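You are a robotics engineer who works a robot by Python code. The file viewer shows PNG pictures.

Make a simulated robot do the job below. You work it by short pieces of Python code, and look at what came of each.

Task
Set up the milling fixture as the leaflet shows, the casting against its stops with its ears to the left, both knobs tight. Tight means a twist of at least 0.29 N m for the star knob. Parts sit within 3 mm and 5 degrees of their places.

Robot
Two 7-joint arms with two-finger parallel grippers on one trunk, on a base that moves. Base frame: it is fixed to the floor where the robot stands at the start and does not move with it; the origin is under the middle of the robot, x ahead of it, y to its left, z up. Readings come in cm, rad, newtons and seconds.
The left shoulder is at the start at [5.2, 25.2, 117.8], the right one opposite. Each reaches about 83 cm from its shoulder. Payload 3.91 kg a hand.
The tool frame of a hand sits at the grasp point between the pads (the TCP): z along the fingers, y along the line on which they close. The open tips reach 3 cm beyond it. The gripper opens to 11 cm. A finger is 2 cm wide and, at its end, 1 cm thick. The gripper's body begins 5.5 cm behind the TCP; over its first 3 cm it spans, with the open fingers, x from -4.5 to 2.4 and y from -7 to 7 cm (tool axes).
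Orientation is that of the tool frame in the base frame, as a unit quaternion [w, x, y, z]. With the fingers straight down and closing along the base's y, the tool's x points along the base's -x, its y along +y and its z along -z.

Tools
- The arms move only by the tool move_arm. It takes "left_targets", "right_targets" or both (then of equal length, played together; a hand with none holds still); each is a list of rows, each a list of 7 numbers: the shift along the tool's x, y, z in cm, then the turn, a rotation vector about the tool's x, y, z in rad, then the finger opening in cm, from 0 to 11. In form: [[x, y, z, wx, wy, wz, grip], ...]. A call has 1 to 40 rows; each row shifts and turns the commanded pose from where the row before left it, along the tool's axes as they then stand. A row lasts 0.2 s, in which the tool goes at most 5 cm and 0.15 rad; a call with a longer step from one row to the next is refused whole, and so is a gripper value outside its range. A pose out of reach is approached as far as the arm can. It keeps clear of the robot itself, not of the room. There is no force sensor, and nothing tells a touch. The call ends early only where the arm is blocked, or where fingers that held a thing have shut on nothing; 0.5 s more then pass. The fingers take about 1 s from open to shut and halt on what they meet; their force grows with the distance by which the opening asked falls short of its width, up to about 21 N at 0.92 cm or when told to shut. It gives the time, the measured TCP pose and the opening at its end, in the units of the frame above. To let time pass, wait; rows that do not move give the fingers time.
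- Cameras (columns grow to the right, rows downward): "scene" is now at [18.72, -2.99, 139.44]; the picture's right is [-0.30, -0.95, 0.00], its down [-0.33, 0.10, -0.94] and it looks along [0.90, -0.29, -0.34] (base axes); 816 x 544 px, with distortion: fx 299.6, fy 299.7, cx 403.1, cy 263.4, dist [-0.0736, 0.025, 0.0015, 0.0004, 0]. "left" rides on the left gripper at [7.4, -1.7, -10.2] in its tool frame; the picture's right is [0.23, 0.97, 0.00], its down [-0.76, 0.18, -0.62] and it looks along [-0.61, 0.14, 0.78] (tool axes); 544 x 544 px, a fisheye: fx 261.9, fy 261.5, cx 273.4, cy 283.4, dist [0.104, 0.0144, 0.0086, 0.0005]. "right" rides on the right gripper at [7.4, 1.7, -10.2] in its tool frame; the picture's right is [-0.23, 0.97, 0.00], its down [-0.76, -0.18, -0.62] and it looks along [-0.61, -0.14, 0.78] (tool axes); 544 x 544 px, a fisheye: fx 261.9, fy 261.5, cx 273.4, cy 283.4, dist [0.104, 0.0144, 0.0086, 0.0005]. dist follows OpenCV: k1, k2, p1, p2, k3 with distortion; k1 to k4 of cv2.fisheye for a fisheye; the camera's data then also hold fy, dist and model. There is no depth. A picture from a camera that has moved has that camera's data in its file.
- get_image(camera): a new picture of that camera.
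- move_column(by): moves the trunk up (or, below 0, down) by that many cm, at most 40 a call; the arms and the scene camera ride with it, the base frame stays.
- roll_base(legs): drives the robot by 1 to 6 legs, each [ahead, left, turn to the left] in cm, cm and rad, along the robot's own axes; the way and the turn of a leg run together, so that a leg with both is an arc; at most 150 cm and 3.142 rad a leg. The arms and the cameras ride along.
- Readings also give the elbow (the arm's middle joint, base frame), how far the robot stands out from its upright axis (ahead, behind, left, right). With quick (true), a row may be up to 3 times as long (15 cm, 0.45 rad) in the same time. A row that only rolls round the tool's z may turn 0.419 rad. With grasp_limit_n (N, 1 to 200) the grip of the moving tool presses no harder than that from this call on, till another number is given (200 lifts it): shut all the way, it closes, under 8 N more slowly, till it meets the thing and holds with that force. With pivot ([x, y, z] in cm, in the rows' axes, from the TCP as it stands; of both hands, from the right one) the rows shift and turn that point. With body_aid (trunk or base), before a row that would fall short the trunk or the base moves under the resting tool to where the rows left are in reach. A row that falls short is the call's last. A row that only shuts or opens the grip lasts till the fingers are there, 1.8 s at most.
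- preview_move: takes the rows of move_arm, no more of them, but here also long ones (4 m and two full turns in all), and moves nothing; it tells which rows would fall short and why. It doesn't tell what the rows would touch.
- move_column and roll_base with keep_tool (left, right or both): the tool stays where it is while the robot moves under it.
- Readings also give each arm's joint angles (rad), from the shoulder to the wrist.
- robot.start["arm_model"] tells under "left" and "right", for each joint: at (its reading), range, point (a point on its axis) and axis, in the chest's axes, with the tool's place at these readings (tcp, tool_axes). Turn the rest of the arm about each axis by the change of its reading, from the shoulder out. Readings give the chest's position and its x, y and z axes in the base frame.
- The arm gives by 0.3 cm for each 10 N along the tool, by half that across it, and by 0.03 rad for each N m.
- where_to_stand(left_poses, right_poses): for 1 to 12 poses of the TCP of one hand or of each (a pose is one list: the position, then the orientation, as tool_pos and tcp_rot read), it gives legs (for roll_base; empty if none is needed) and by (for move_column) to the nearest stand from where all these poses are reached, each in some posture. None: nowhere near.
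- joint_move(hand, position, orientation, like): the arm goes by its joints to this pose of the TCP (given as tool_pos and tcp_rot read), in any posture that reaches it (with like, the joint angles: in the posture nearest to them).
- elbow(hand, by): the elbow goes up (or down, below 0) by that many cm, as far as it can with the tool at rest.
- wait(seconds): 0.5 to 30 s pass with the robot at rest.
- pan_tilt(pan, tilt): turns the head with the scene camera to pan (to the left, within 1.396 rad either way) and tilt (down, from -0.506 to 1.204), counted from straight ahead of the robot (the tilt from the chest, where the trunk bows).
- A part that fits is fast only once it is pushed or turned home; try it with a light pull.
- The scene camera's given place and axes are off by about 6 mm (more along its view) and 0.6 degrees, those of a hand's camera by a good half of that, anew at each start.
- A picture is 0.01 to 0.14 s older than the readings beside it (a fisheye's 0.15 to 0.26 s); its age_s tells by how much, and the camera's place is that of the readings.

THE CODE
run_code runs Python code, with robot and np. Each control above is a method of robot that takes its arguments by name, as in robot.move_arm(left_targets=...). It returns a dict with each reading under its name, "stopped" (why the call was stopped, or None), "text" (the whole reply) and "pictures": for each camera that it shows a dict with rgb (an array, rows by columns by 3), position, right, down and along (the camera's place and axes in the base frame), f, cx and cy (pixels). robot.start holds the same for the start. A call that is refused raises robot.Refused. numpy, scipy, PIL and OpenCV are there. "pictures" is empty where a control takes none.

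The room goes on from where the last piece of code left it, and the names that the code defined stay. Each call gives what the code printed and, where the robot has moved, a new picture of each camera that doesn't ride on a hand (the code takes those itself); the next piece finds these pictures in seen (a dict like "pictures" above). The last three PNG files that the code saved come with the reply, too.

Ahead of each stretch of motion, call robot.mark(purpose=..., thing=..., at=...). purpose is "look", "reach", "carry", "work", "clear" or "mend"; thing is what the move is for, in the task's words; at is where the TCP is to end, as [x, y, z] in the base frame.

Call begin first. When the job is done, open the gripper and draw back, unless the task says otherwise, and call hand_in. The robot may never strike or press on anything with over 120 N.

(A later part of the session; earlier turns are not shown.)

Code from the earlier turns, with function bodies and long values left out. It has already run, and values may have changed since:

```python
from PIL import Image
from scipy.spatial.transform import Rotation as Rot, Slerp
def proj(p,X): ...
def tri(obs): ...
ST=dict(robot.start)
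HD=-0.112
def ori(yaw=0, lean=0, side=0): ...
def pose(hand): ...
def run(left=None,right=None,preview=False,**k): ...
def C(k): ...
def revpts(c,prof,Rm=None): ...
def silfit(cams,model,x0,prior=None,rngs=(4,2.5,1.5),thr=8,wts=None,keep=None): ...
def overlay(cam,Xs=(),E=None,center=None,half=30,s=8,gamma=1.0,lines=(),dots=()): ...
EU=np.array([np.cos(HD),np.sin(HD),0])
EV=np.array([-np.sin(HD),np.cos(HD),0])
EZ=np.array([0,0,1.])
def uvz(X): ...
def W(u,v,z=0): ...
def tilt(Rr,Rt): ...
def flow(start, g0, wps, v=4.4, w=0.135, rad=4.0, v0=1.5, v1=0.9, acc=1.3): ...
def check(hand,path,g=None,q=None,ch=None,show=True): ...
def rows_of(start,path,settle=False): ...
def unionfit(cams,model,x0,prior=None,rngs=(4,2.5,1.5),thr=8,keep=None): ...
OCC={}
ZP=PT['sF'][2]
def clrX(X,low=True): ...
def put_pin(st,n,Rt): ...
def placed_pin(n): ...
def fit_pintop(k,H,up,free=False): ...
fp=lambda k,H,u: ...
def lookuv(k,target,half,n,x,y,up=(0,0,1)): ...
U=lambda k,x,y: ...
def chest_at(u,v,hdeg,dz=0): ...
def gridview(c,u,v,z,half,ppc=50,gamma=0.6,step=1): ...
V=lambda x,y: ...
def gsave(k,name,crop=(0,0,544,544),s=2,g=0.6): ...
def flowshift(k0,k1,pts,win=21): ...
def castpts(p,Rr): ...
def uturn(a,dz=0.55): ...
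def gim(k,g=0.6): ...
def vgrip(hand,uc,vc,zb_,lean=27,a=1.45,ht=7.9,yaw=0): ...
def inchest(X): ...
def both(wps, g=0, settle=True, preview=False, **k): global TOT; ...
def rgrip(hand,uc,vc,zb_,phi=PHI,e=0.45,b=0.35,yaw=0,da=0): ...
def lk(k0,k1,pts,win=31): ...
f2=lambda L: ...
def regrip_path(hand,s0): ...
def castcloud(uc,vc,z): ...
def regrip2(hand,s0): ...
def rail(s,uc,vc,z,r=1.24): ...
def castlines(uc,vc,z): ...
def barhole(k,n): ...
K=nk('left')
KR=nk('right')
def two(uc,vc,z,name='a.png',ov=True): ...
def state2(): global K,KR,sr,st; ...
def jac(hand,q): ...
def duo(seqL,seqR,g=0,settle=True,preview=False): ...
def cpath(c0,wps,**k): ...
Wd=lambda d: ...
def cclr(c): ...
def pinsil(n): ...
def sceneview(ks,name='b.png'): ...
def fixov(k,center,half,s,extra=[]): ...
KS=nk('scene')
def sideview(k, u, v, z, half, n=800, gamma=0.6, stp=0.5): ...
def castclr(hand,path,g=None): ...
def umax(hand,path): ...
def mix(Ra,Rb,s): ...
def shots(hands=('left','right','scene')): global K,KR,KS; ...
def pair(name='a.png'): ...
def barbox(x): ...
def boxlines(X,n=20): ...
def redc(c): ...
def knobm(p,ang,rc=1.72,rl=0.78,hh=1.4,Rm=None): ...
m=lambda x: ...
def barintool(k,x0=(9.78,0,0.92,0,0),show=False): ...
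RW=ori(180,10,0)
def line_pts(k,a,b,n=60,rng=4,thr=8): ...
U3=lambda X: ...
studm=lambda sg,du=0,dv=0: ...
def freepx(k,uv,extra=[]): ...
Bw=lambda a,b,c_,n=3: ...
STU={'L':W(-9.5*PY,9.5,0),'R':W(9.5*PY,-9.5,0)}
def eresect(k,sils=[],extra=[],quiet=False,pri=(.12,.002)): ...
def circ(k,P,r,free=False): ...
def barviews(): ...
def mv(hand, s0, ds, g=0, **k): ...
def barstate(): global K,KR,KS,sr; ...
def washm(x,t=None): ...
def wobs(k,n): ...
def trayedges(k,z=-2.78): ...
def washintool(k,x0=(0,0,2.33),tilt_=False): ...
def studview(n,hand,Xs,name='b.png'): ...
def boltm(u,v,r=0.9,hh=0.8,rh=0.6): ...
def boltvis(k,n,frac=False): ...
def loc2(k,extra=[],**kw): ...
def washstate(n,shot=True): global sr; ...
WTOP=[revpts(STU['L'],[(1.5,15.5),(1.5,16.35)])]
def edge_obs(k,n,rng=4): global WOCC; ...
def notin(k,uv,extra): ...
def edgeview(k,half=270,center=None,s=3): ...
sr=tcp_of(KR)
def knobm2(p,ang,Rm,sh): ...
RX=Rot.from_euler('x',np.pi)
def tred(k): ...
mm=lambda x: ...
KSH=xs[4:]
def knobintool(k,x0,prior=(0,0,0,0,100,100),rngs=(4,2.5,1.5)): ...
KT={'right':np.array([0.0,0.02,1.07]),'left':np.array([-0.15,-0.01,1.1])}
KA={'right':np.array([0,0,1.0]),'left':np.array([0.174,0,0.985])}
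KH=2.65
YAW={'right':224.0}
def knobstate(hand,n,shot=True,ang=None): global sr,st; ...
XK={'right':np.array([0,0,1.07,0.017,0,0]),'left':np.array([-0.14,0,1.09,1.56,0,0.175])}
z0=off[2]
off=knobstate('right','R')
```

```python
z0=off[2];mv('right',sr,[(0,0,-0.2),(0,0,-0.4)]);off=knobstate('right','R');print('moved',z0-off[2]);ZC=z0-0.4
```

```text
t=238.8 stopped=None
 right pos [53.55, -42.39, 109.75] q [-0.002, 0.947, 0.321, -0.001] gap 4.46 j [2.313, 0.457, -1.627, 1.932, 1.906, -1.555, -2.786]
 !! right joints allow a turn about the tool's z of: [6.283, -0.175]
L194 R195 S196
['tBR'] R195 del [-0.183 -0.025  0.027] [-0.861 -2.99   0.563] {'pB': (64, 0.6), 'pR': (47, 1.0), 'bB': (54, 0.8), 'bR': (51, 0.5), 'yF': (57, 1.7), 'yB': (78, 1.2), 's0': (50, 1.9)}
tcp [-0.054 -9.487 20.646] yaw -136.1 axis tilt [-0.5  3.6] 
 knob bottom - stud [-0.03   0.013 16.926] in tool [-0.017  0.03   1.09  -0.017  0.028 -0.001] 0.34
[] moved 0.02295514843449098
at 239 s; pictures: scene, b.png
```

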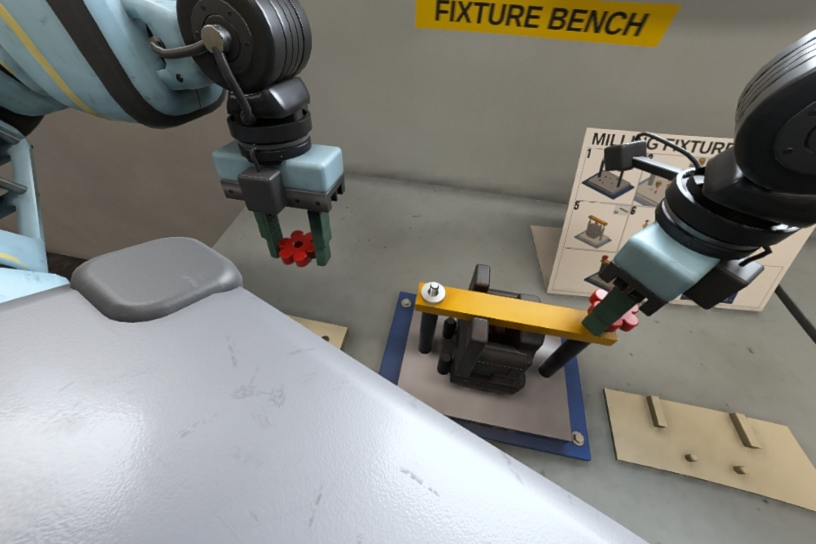

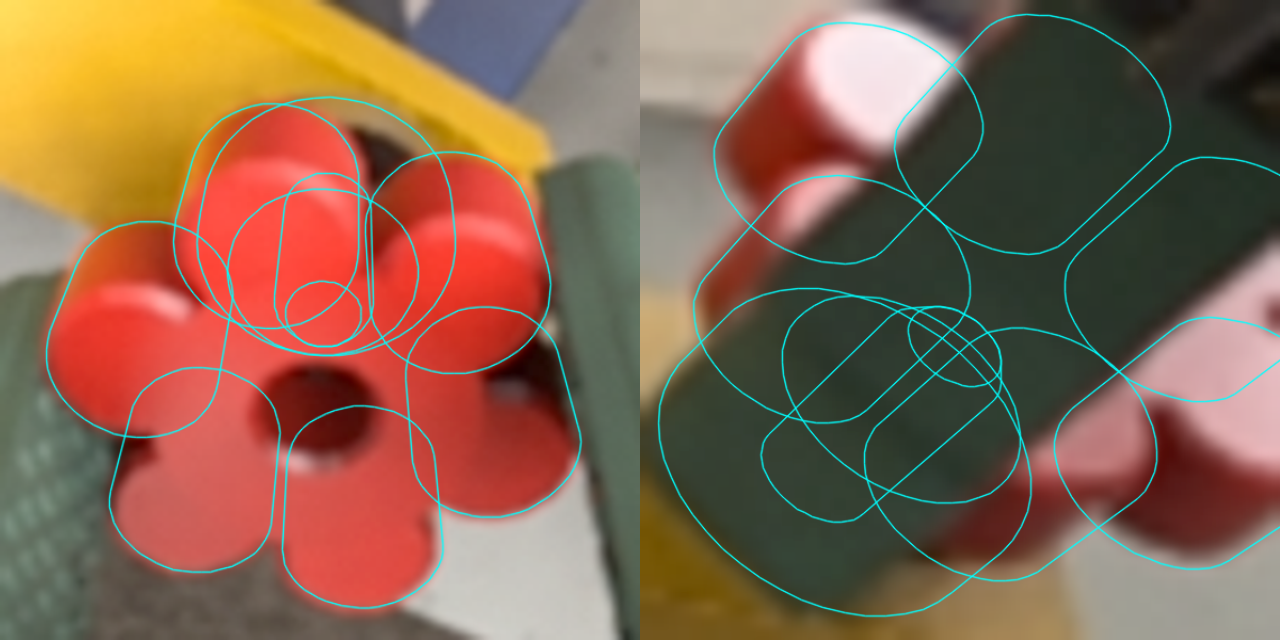

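```python
def rollsteps(a,wmax=0.41,w0=0.15,acc=0.13,w1=0.12):
    n=1
    while True:
        s=np.array([min(wmax,w0+acc*i,w1+acc*(n-1-i)) for i in range(n)])
        if s.sum()>=abs(a): return s*a/s.sum()
        n+=1
def rollrows(deg,g,**k): return [[0,0,0,0,0,float(a),g] for a in rollsteps(np.radians(deg),**k)]
Z2=lambda g:[[0,0,0,0,0,0,g]]*2
def yaw_read(hand):
    Rr=pose(hand)[1];y=Rr.apply([0,1,0]);return np.degrees(np.arctan2(y[1],y[0])-HD)-90
def lag(hand): return ((yaw_read(hand)-YAW[hand]+180)%360-180)*17.453
print('lag before',lag('right'))
rows=rollrows(300,0)+Z2(0);r=run(right=rows,preview=True)
if 'every row' in r['text']:
    run(right=rows);YAW['right']-=300;z0=off[2];off=knobstate('right','R');print('moved',z0-off[2],'lag mrad',lag('right'));pair()
```

```text
lag before -2.324983947997339
17 rows: every row is in reach
t=242.3 stopped=None
 right pos [53.62, -42.44, 109.75] q [0.001, 0.658, 0.753, 0.0] gap 4.46 j [2.674, 0.367, -2.04, 1.937, 2.159, -1.222, 2.286]
 !! right joints allow a turn about the tool's z of: [0.873, -5.411]
L197 R198 S199
[] R198 del [-0.012 -0.157 -0.049] [-1.136 -1.158  2.67 ] {'pF': (60, 0.6), 'pB': (59, 0.4), 'pR': (44, 0.9), 'bF': (59, 0.5), 'bB': (58, 0.5), 'bR': (43, 0.8), 'yF': (48, 0.7), 'yB': (50, 1.7)}
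tcp [-0.036 -9.527 20.43 ] yaw -75.8 axis tilt [0.6 0.1] 
 knob bottom - stud [-0.002 -0.022 16.71 ] in tool [-0.014  0.014  1.09  -0.005  0.011 -0.   ] 0.2
[] moved 0.21596362324686424 lag mrad 2.1082150301198106
at 242 s; pictures: scene, b.png, a.png
```

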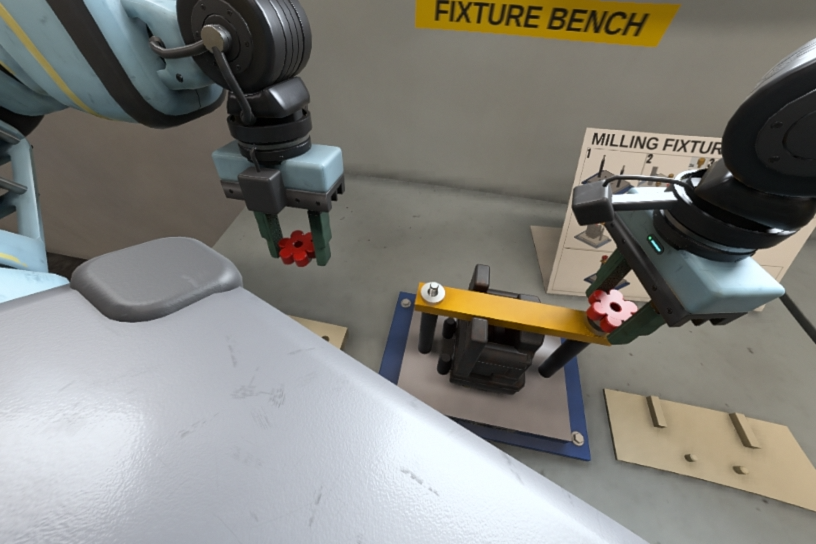

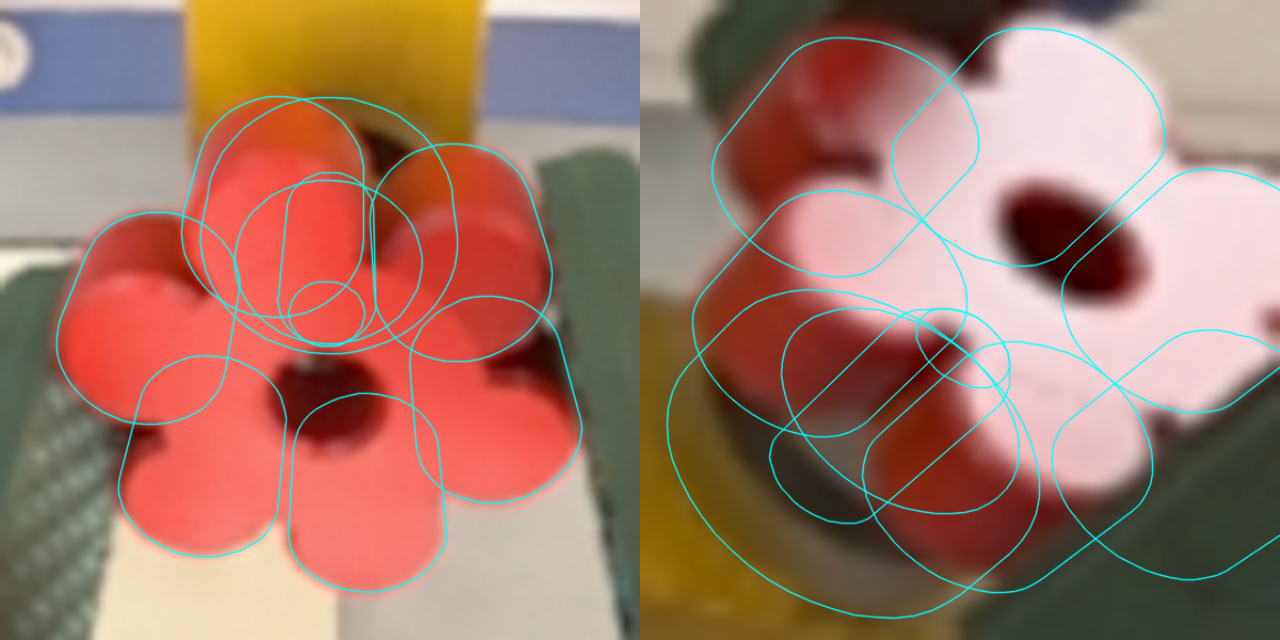

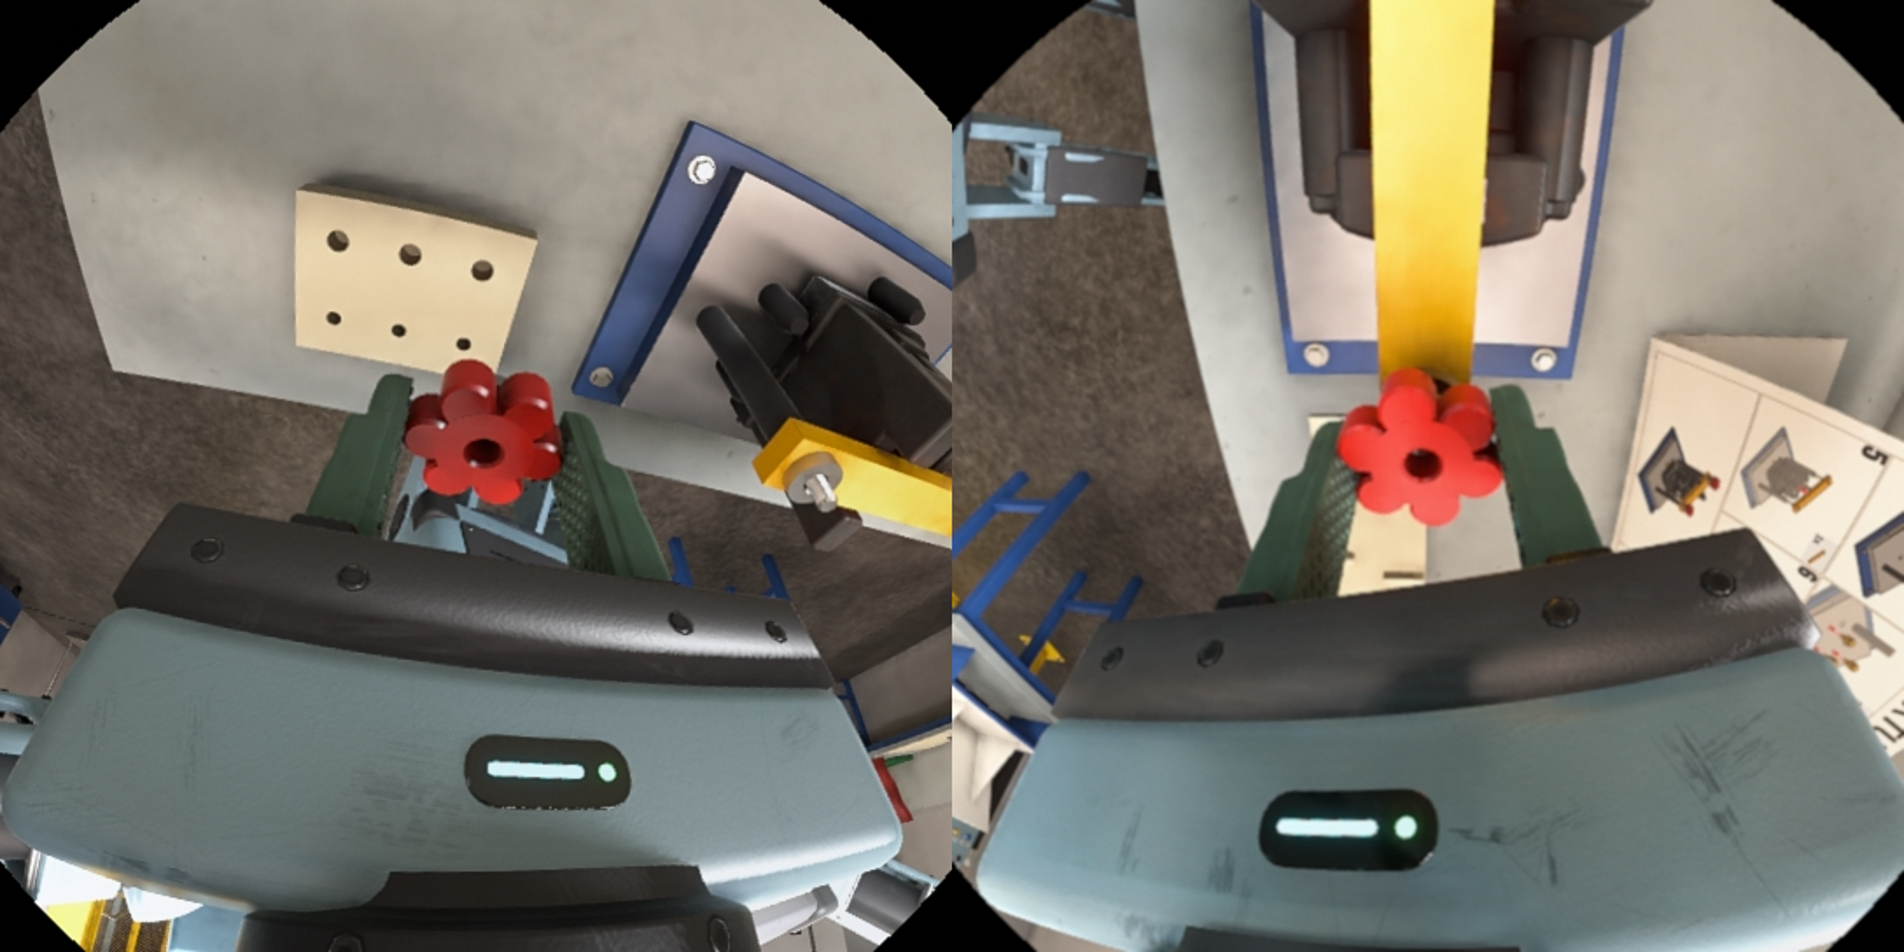

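```python
def holepx(k,P):
    c=dict(C(k));c['rgb']=np.repeat(c['rgb'][...,:1],3,2);mm=lambda x:revpts([x[0],x[1],P[2]],[(x[2],0)]);x,Es,e=silfit([c],mm,[P[0],P[1],0.57],rngs=(3,2,1.2));return np.array([x[0],x[1],P[2]]),x[2],e
def knobz(k,n,z0):
    # height of the knob's bottom from where its bore is seen on the stud's axis
    X,r_,e=holepx(k,STU[n]+EZ*(z0+KH));c=C(k);d=X-c['position'];t=((STU[n]-c['position'])[:2]@d[:2])/(d[:2]@d[:2]);Pq=c['position']+d*t
    return round(Pq[2]-ZP-KH,3),round(float(np.linalg.norm((Pq-STU[n])[:2])),2),round(r_,2),round(e,2)
print('right knob by scene',knobz(KS,'R',16.8))
st=loc2(K);print(uvz(st[0]),tilt(st[1],RW))
BOTL=KT['left']+KA['left']*KH;hov=STU['L']+EZ*18.6-RW.apply(BOTL);print(uvz(hov))
s0=(st[0],RW)
pl=[(st[0],RW,0)]*3+flow(s0,0,[(hov+EV*5+EZ*1.6,RW,0),(hov,RW,0)],v=1.7,v0=0.5,v1=0.4,acc=0.4,rad=4)
check('left',pl,4.9);KC=revpts(KT['left'],[(2.5,0),(2.5,-1.5),(1.1,-2.65),(0.5,-2.65)],(Rot.from_rotvec([0,0.175,0])*RX).as_matrix());print(np.round([clrX(Rr.apply(KC)+p) for p,Rr,g in pl],1))
rr=[[0,0,-0.2,0,0,0,0],[0,0,0,0,0,0,6.0]]+rollrows(-300,6.0)+Z2(6.0)
ll=rows_of(s0,pl,True);print(len(ll),len(rr))
r=run(ll,rr,preview=True)
if 'every row' in r['text']:
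    robot.mark(purpose='carry',thing='star knob',at=[float(x) for x in hov-EZ*1.7])
    run(right=rr[:2]);assert ST['right_finger_gap']>5.7
    run(ll[2:],rr[2:]);YAW['right']+=300;OCC['right']=[];WTOP.append(revpts(STU['R'],[(2.6,17.5),(2.6,19.6)]));offL=knobstate('left','L');pair()
```

```text
right knob by scene (np.float64(16.806), 0.02, np.float64(0.57), np.float64(0.05))
['tFL', 'tBL'] L197 del [-0.034  0.011  0.242] [-1.445 -4.391  2.317] {'pF': (34, 3.0), 'pL': (80, 2.4), 'bB': (60, 1.9), 'yF': (43, 1.1), 'yB': (44, 0.7), 'yL': (17, 0.9), 's0': (38, 3.6), 's1': (44, 6.4), 'k0': (2, 1.3), 'k2': (2, 1.7)}
[ 0.901 25.872 21.02 ] [ 3.4   -6.878  1.555]
[ 0.35   9.49  22.308]
n 16 hand [12.1 12.1 12.1 11.6 10.8  9.7  8.2  6.7  5.2  4.   2.9  2.4  2.   1.9  2.2  2.4] 
 arm [24.1 24.1 24.1 23.9 23.6 23.2 22.8 22.4 22.2 22.  21.8 21.4 20.9 20.5 20.2 20. ] 
 ikerr 0.00 q [ 2.443  0.623 -1.696  2.095 -0.983  1.483  1.766] elbow [ 66.366   6.029 130.762]
[13.5 13.5 13.5 13.  12.1 10.9  9.3  7.8  6.4  5.1  3.9  2.9  1.6  1.   0.8  0.7]
18 19
19 rows: every row is in reach
t=243.0 stopped=None
 right pos [53.62, -42.39, 109.66] q [0.001, 0.658, 0.753, -0.001] gap 5.96 j [2.672, 0.367, -2.042, 1.941, 2.157, -1.218, 2.29]
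 !! right joints allow a turn about the tool's z of: [0.873, -5.411]
t=246.5 stopped=None
 left pos [56.07, -23.61, 111.62] q [-0.003, 0.995, -0.057, -0.085] gap 4.88 j [2.436, 0.628, -1.691, 2.107, -0.991, 1.482, 1.772]
 right pos [53.7, -42.46, 109.56] q [-0.001, 0.946, 0.324, -0.002] gap 5.96 j [2.143, 0.456, -1.447, 1.936, 1.805, -1.702, -2.745]
 !! left joints allow a turn about the tool's z of: [4.887, -1.571]
 !! right joints allow a turn about the tool's z of: [6.109, -0.175]
L200 R201 S202
['tFL', 'tBL'] L200 del [-0.225 -0.239  0.094] [ 0.788 -5.125 -1.157] {'pB': (80, 0.4), 'pL': (57, 0.8), 'pR': (19, 1.1), 'bB': (80, 0.9), 'bL': (80, 0.5), 'bR': (25, 1.1), 'yF': (56, 1.6), 'yB': (84, 1.8), 's0': (40, 3.3), 's1': (56, 2.0), 'k0': (2, 0.6), 'k1': (2, 0.6), 'k2': (2, 0.3)}
tcp [ 0.176  9.457 22.247] yaw 180.0 axis tilt [10.4 -0.3] 
 knob bottom - stud [-0.137 -0.034 18.536] in tool [-0.092  0.017  0.96   1.565  0.016  0.215] 0.22
[]
at 247 s; pictures: scene, b.png, a.png
```

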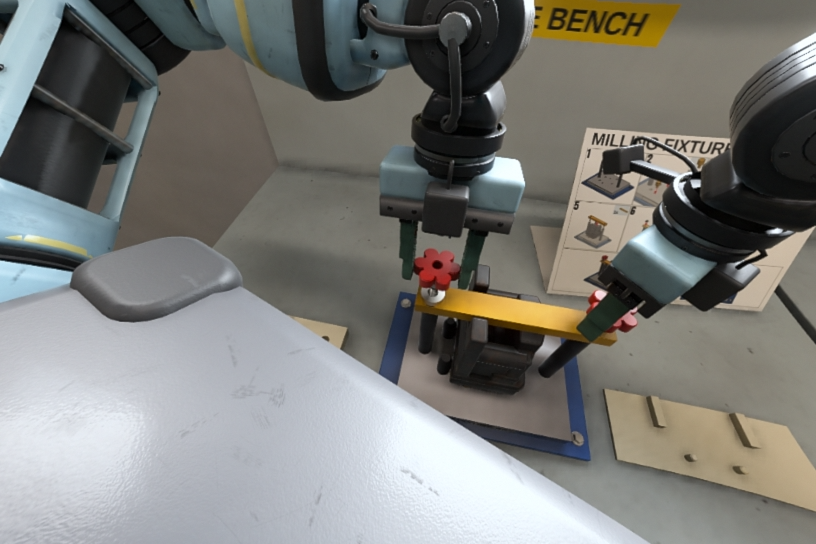

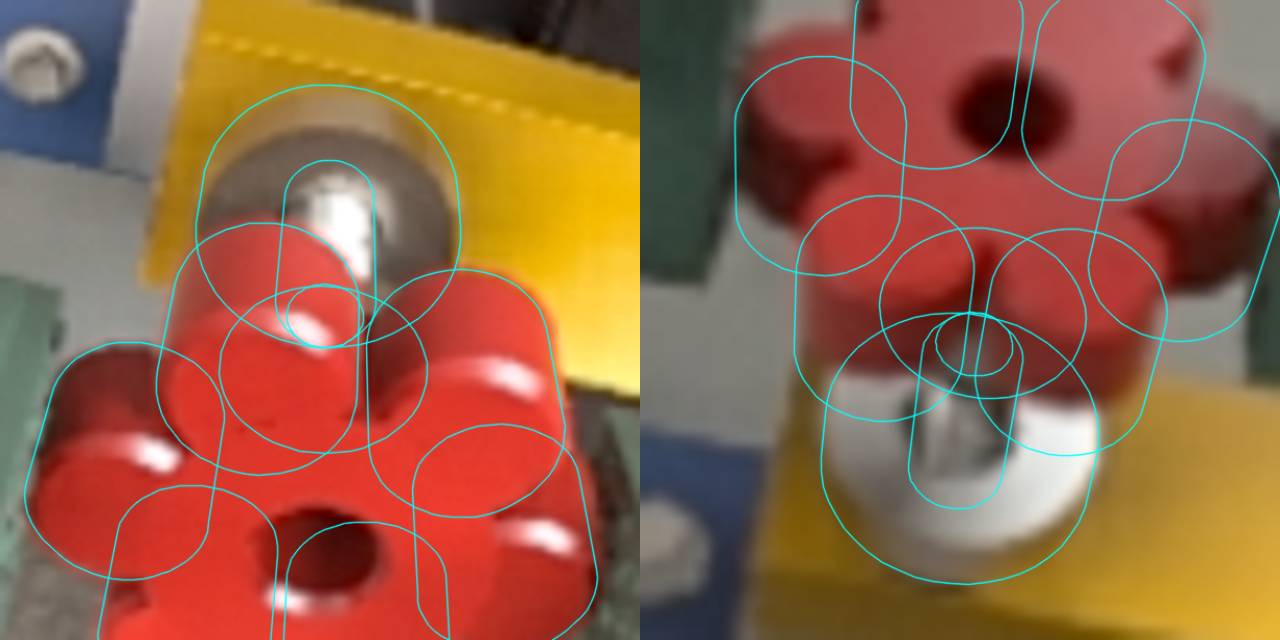

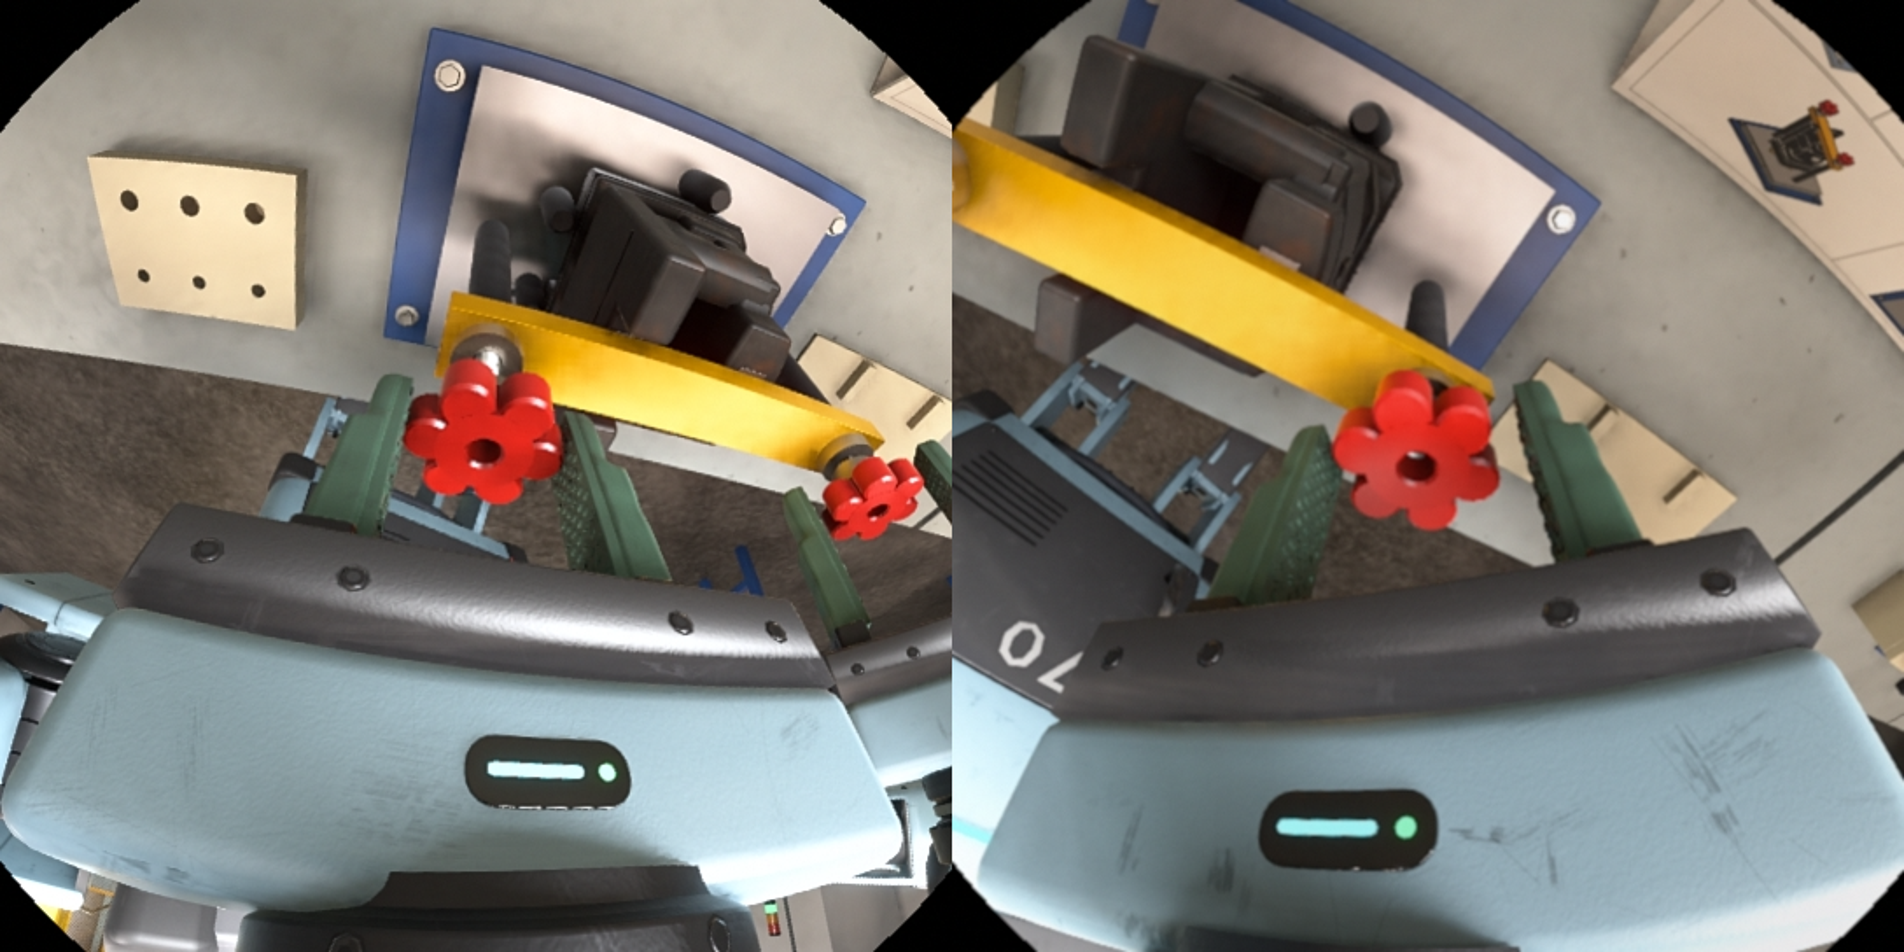

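```python
def lefttri(show=True):
    top=st[1].apply(KT['left'])+st[0]
    obs=[]
    for k,P0 in ((K,top),(KS,top+HOFF)):
        X,r_,e=holepx(k,P0);obs.append((C(k),proj(C(k),X)));print(k,'r',round(r_,2),round(e,2),end='; ')
    X,res=tri(obs);print('hole',uvz(X)-uvz(STU['L']),res,'in tool',st[1].inv().apply(X-st[0]))
    mk=lambda x:knobm2(W(*x[:3]),HD+x[3],Rot.from_rotvec(EU*x[4]+EV*x[5]).as_matrix(),KSH)
    x,Es,e=unionfit([redc(C(K)),redc(C(KS))],mk,[*uvz(X),np.pi/2,0,0],rngs=(3,2,1.5),thr=5);print('fit',x,e)
    if show: Image.fromarray(np.hstack([overlay(C(K),mk(x),Es[0],half=55,s=6,gamma=0.8),overlay(C(KS),mk(x),Es[1],half=33,s=10,gamma=0.7),sideview(K,0,-9.5,17.5,3.3,n=660,gamma=0.7)])).save('a.png')
    return X,x
HOFF=EU*0.2+EZ*0.2;X,x=lefttri()
```

```text
L200 r 0.52 0.13; S202 r 0.54 0.07; hole [ 0.089 -0.012 21.355] [array([0.1, 0. ]), array([-0.1, -0. ])] in tool [ 0.072 -0.031  0.892]
fit [-0.026  9.449 21.395  1.565  0.021 -0.066] 0.3812450321878913
at 247 s; pictures: a.png
```

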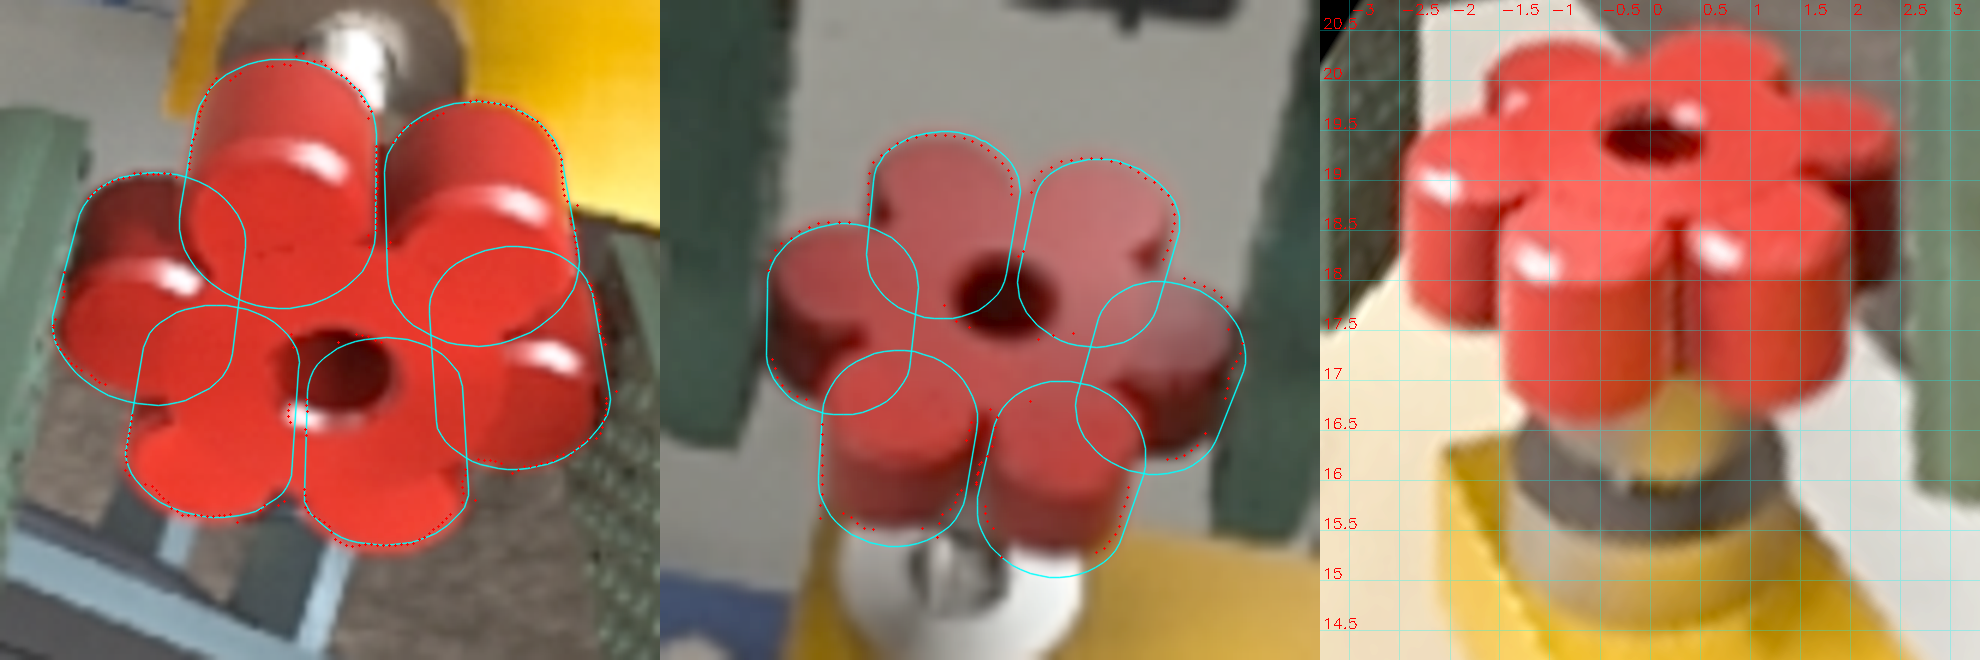

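```python
KT['left']=np.array([0.03,-0.02,0.9]);XK['left'][:3]=[-0.08,0,0.96];HOFF=EZ*0
mv('left',st,[(-0.02,0.01,-0.4),(-0.02,0.01,-0.78)]);offL=knobstate('left','L');X,x=lefttri()
```

```text
t=247.4 stopped=None
 left pos [56.0, -23.5, 110.83] q [-0.004, 0.995, -0.057, -0.085] gap 4.88 j [2.423, 0.628, -1.702, 2.117, -1.011, 1.468, 1.777]
 !! left joints allow a turn about the tool's z of: [4.887, -1.571]
L203 R204 S205
['tFL', 'tBL'] L203 del [-0.299 -0.125  0.109] [ 2.945 -8.286  0.248] {'pB': (80, 0.5), 'pL': (58, 0.7), 'pR': (19, 0.8), 'bB': (80, 1.0), 'bL': (80, 0.5), 'bR': (25, 1.1), 'yF': (54, 2.2), 'yB': (84, 2.1), 's0': (41, 3.6), 's1': (57, 2.0), 'k0': (2, 0.8), 'k1': (2, 0.7), 'k2': (2, 0.6)}
tcp [ 0.115  9.406 21.434] yaw 179.9 axis tilt [11.1  0.4] 
 knob bottom - stud [ 0.015 -0.072 17.891] in tool [-0.107  0.013  0.999  1.563  0.011  0.207] 0.31
[] L203 r 0.51 0.17; S205 r 0.53 0.06; hole [ 0.009 -0.055 20.519] [array([-0.1, -0. ]), array([0., 0.])] in tool [ 0.057 -0.039  0.918]
fit [-0.09   9.402 20.585  1.564  0.024 -0.07 ] 0.4645032245535514
at 247 s; pictures: scene, b.png, a.png
```

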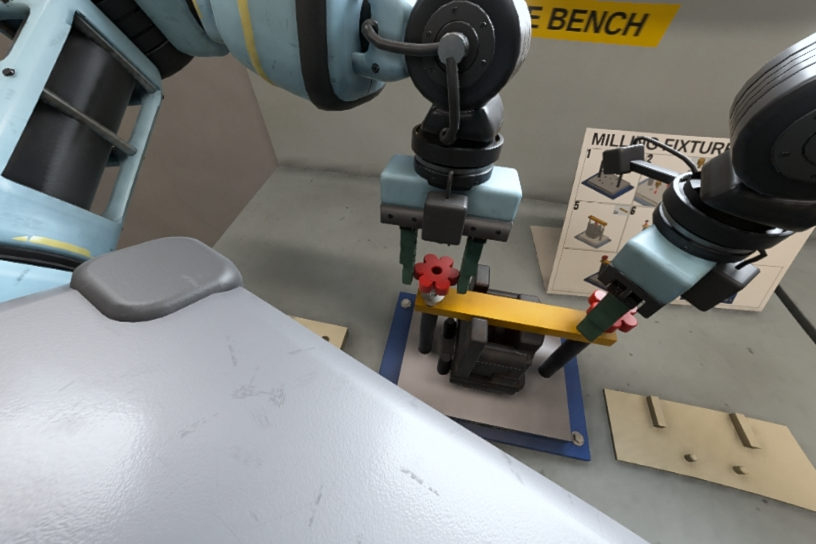

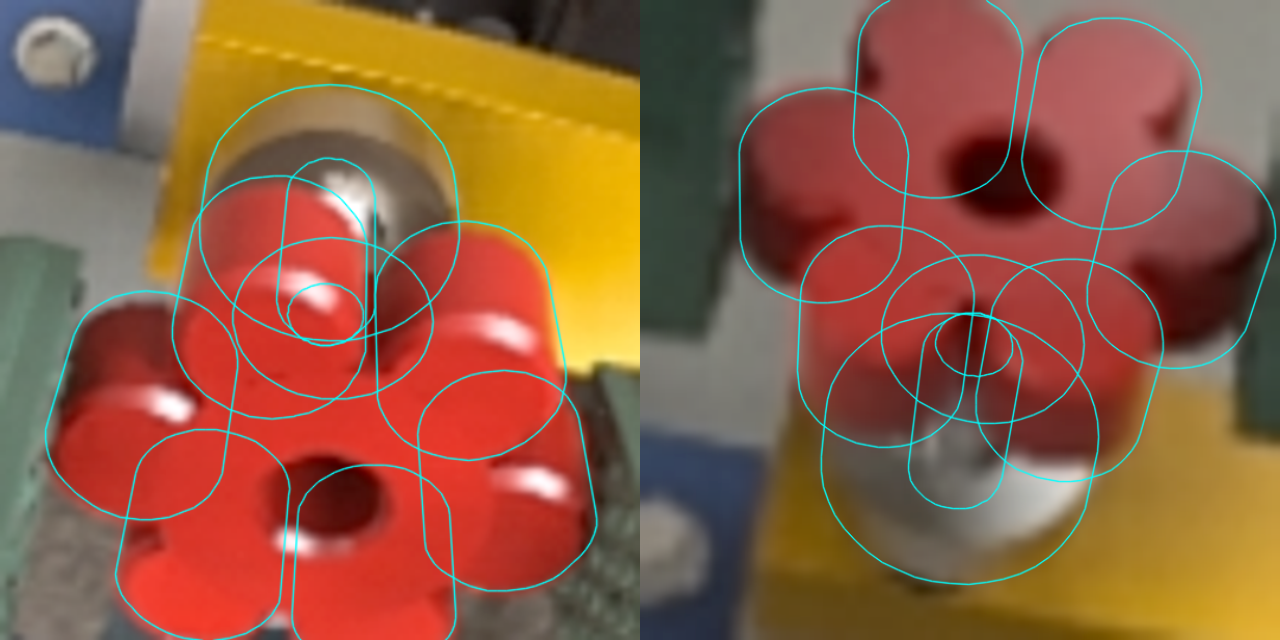

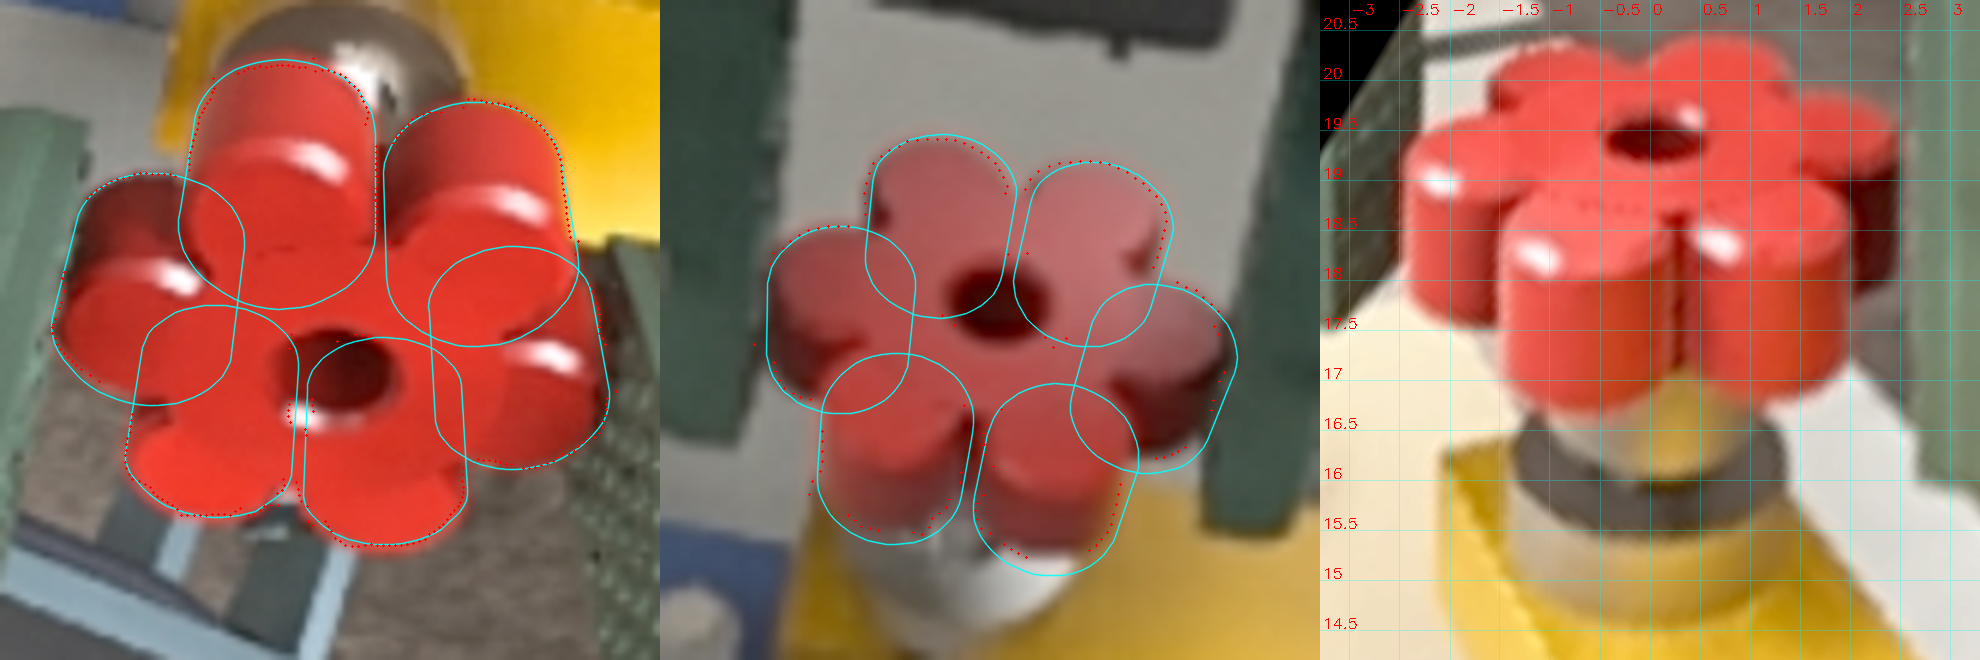

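```python
z0=offL[2];mv('left',st,[(0.01,0.04,-0.15),(0.01,0.04,-0.4),(0.01,0.04,-0.7),(0.01,0.04,-0.95),(0.01,0.04,-1.1)]);offL=knobstate('left','L');X,x=lefttri();print('moved',z0-offL[2])
```

```text
t=248.9 stopped=None
 left pos [55.88, -23.61, 109.91] q [-0.004, 0.995, -0.056, -0.087] gap 4.88 j [2.423, 0.627, -1.726, 2.126, -1.021, 1.443, 1.773]
 !! left joints allow a turn about the tool's z of: [4.887, -1.571]
L206 R207 S208
['tFL', 'tBL'] L206 del [-0.222 -0.06   0.098] [ 1.72  -7.094  0.132] {'pB': (80, 0.5), 'pL': (60, 0.8), 'pR': (22, 4.3), 'bB': (80, 0.8), 'bL': (80, 0.5), 'bR': (25, 0.9), 'yF': (56, 2.4), 'yB': (89, 2.0), 's0': (42, 2.0), 's1': (59, 2.1), 'k0': (2, 0.9), 'k1': (2, 0.6), 'k2': (2, 0.7)}
tcp [ 0.109  9.416 20.485] yaw 179.9 axis tilt [7.6 0.3] 
 knob bottom - stud [-0.003 -0.063 16.942] in tool [-0.113  0.017  1.063  1.559  0.009  0.182] 0.3
[] L206 r 0.51 0.1; S208 r 0.54 0.06; hole [ 0.008 -0.048 19.578] [array([-0., -0.]), array([0., 0.])] in tool [ 0.064 -0.036  0.909]
fit [-0.077  9.427 19.621  1.563  0.009 -0.053] 0.4448153521951781
moved 0.948892079174982
at 249 s; pictures: scene, b.png, a.png
```

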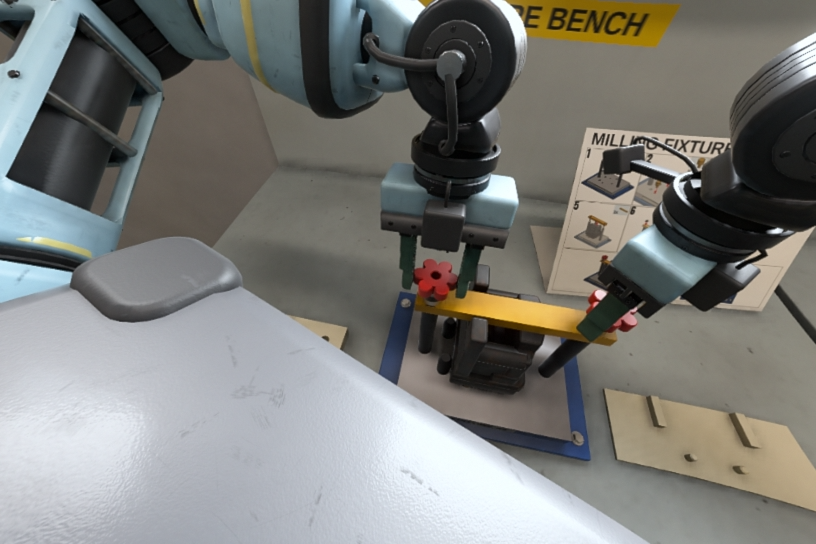

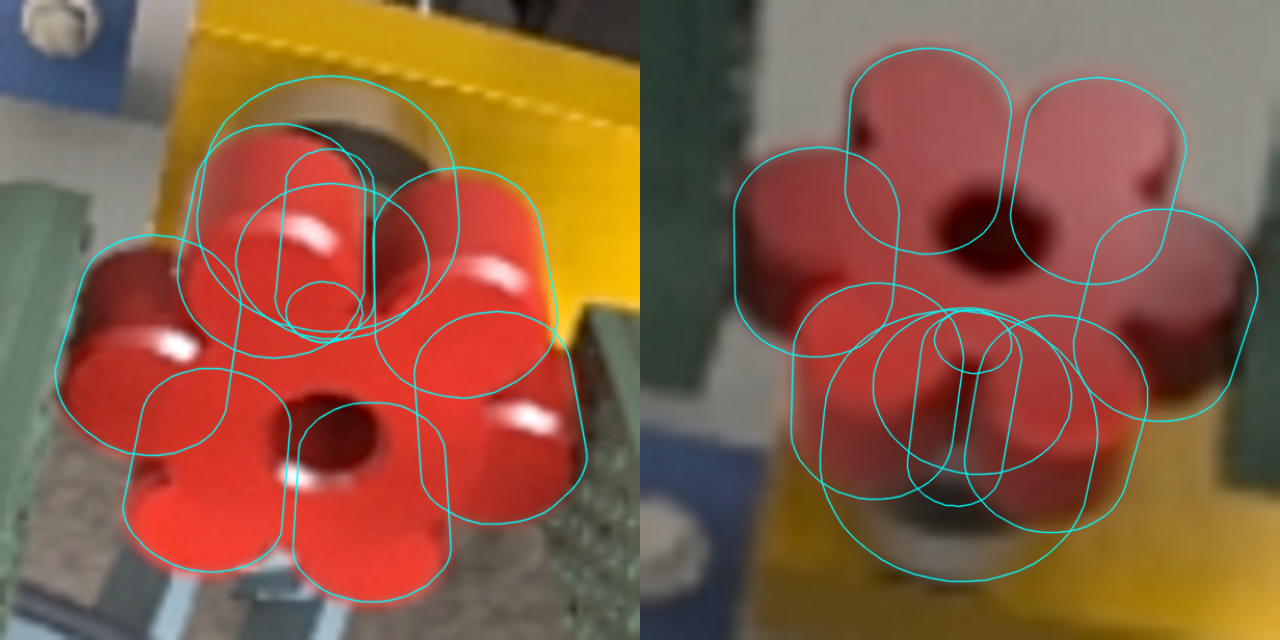

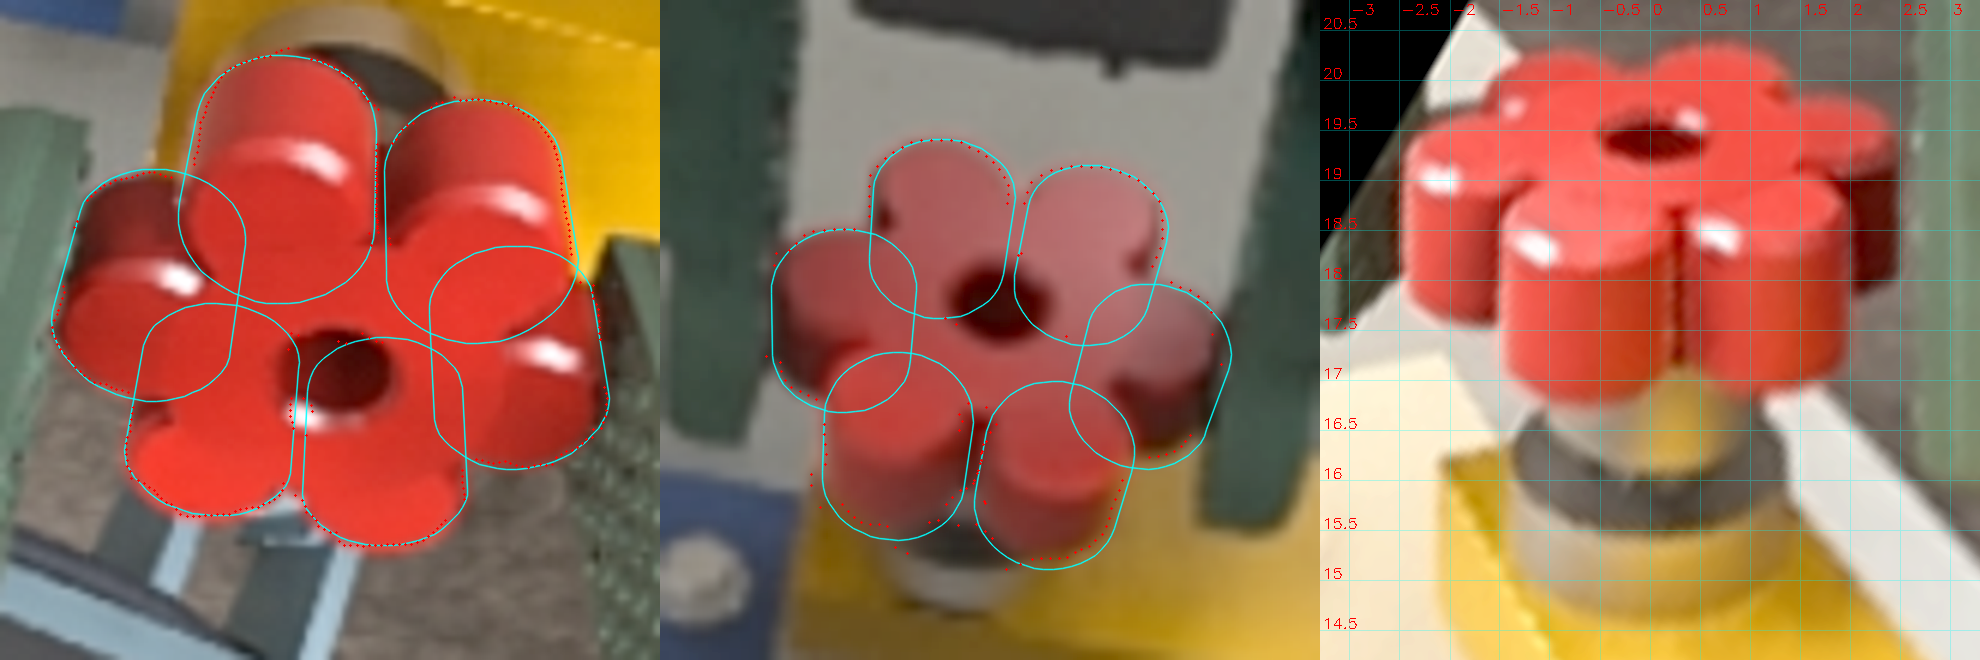

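```python
YAW['left']=210.0;RL=ori(210,0,0);tp=STU['L']+EZ*20.62-EV*0.04
s0=(st[0]-EZ*0.15,RW)
pl=[(s0[0]+EZ*0.1,RW,0),(s0[0]+EZ*0.1,RW,6.2)];pl+=flow(pl[-1][:2],6.2,[(tp,RL,6.2)],v=1.0,w=0.14,v0=0.6,v1=0.5,acc=0.4)
check('left',pl[2:]);print(castclr('left',pl[2:]))
robot.mark(purpose='work',thing='star knob',at=[float(x) for x in STU['L']+EZ*20.05])
run(left=rows_of(s0,pl,True))
KT['left']=np.array([0,-0.035,1.07]);KA['left']=np.array([0,0,1.0]);XK['left']=np.array([0,0,1.07,0,0,0]);OCC['left']=[revpts(KT['left'],[(2.6,0),(2.6,1.5),(1.2,2.65)])]
offL=knobstate('left','L');print('left knob by scene',knobz(KS,'L',16.93));print('right in tool',knobintool(KR,XK['right'])[:2]);pair()
```

```text
n 5 hand [2.6 2.6 2.6 2.6 2.6] 
 arm [18.2 18.3 18.4 18.4 18.5] 
 ikerr 0.00 q [ 2.561  0.579 -1.819  2.205 -1.107  1.367  2.38 ] elbow [ 64.99    5.38  133.874]
[1.8 1.9 1.9 2.  2.1]
t=251.0 stopped=None
 left pos [55.97, -23.35, 110.06] q [0.002, 0.979, 0.205, -0.001] gap 6.18 j [2.55, 0.595, -1.806, 2.21, -1.115, 1.379, 2.379]
 !! left joints allow a turn about the tool's z of: [5.585, -0.873]
L209 R210 S211
['tFL', 'tBL'] L209 del [ 0.014 -0.135  0.007] [-0.512 -2.009 -3.072] {'pB': (80, 0.6), 'bB': (80, 0.9), 'bL': (80, 0.9), 'bR': (16, 0.7), 's0': (43, 2.1), 's1': (53, 1.2), 'k0': (2, 0.4), 'k1': (2, 0.4), 'k2': (2, 0.3)}
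tcp [ 0.213  9.569 20.659] yaw -150.2 axis tilt [ 2.4 -3. ] 
 knob bottom - stud [ 0.192  0.088 16.939] in tool [-0.244 -0.037  1.124 -0.002  0.002 -0.003] 0.2
[] left knob by scene (np.float64(16.953), 0.04, np.float64(0.55), np.float64(0.1))
right in tool (array([ 0.028, -0.08 ,  0.926, -0.002,  0.005, -0.   ]), np.float64(0.26961230319398055))
at 251 s; pictures: scene, b.png, a.png
```

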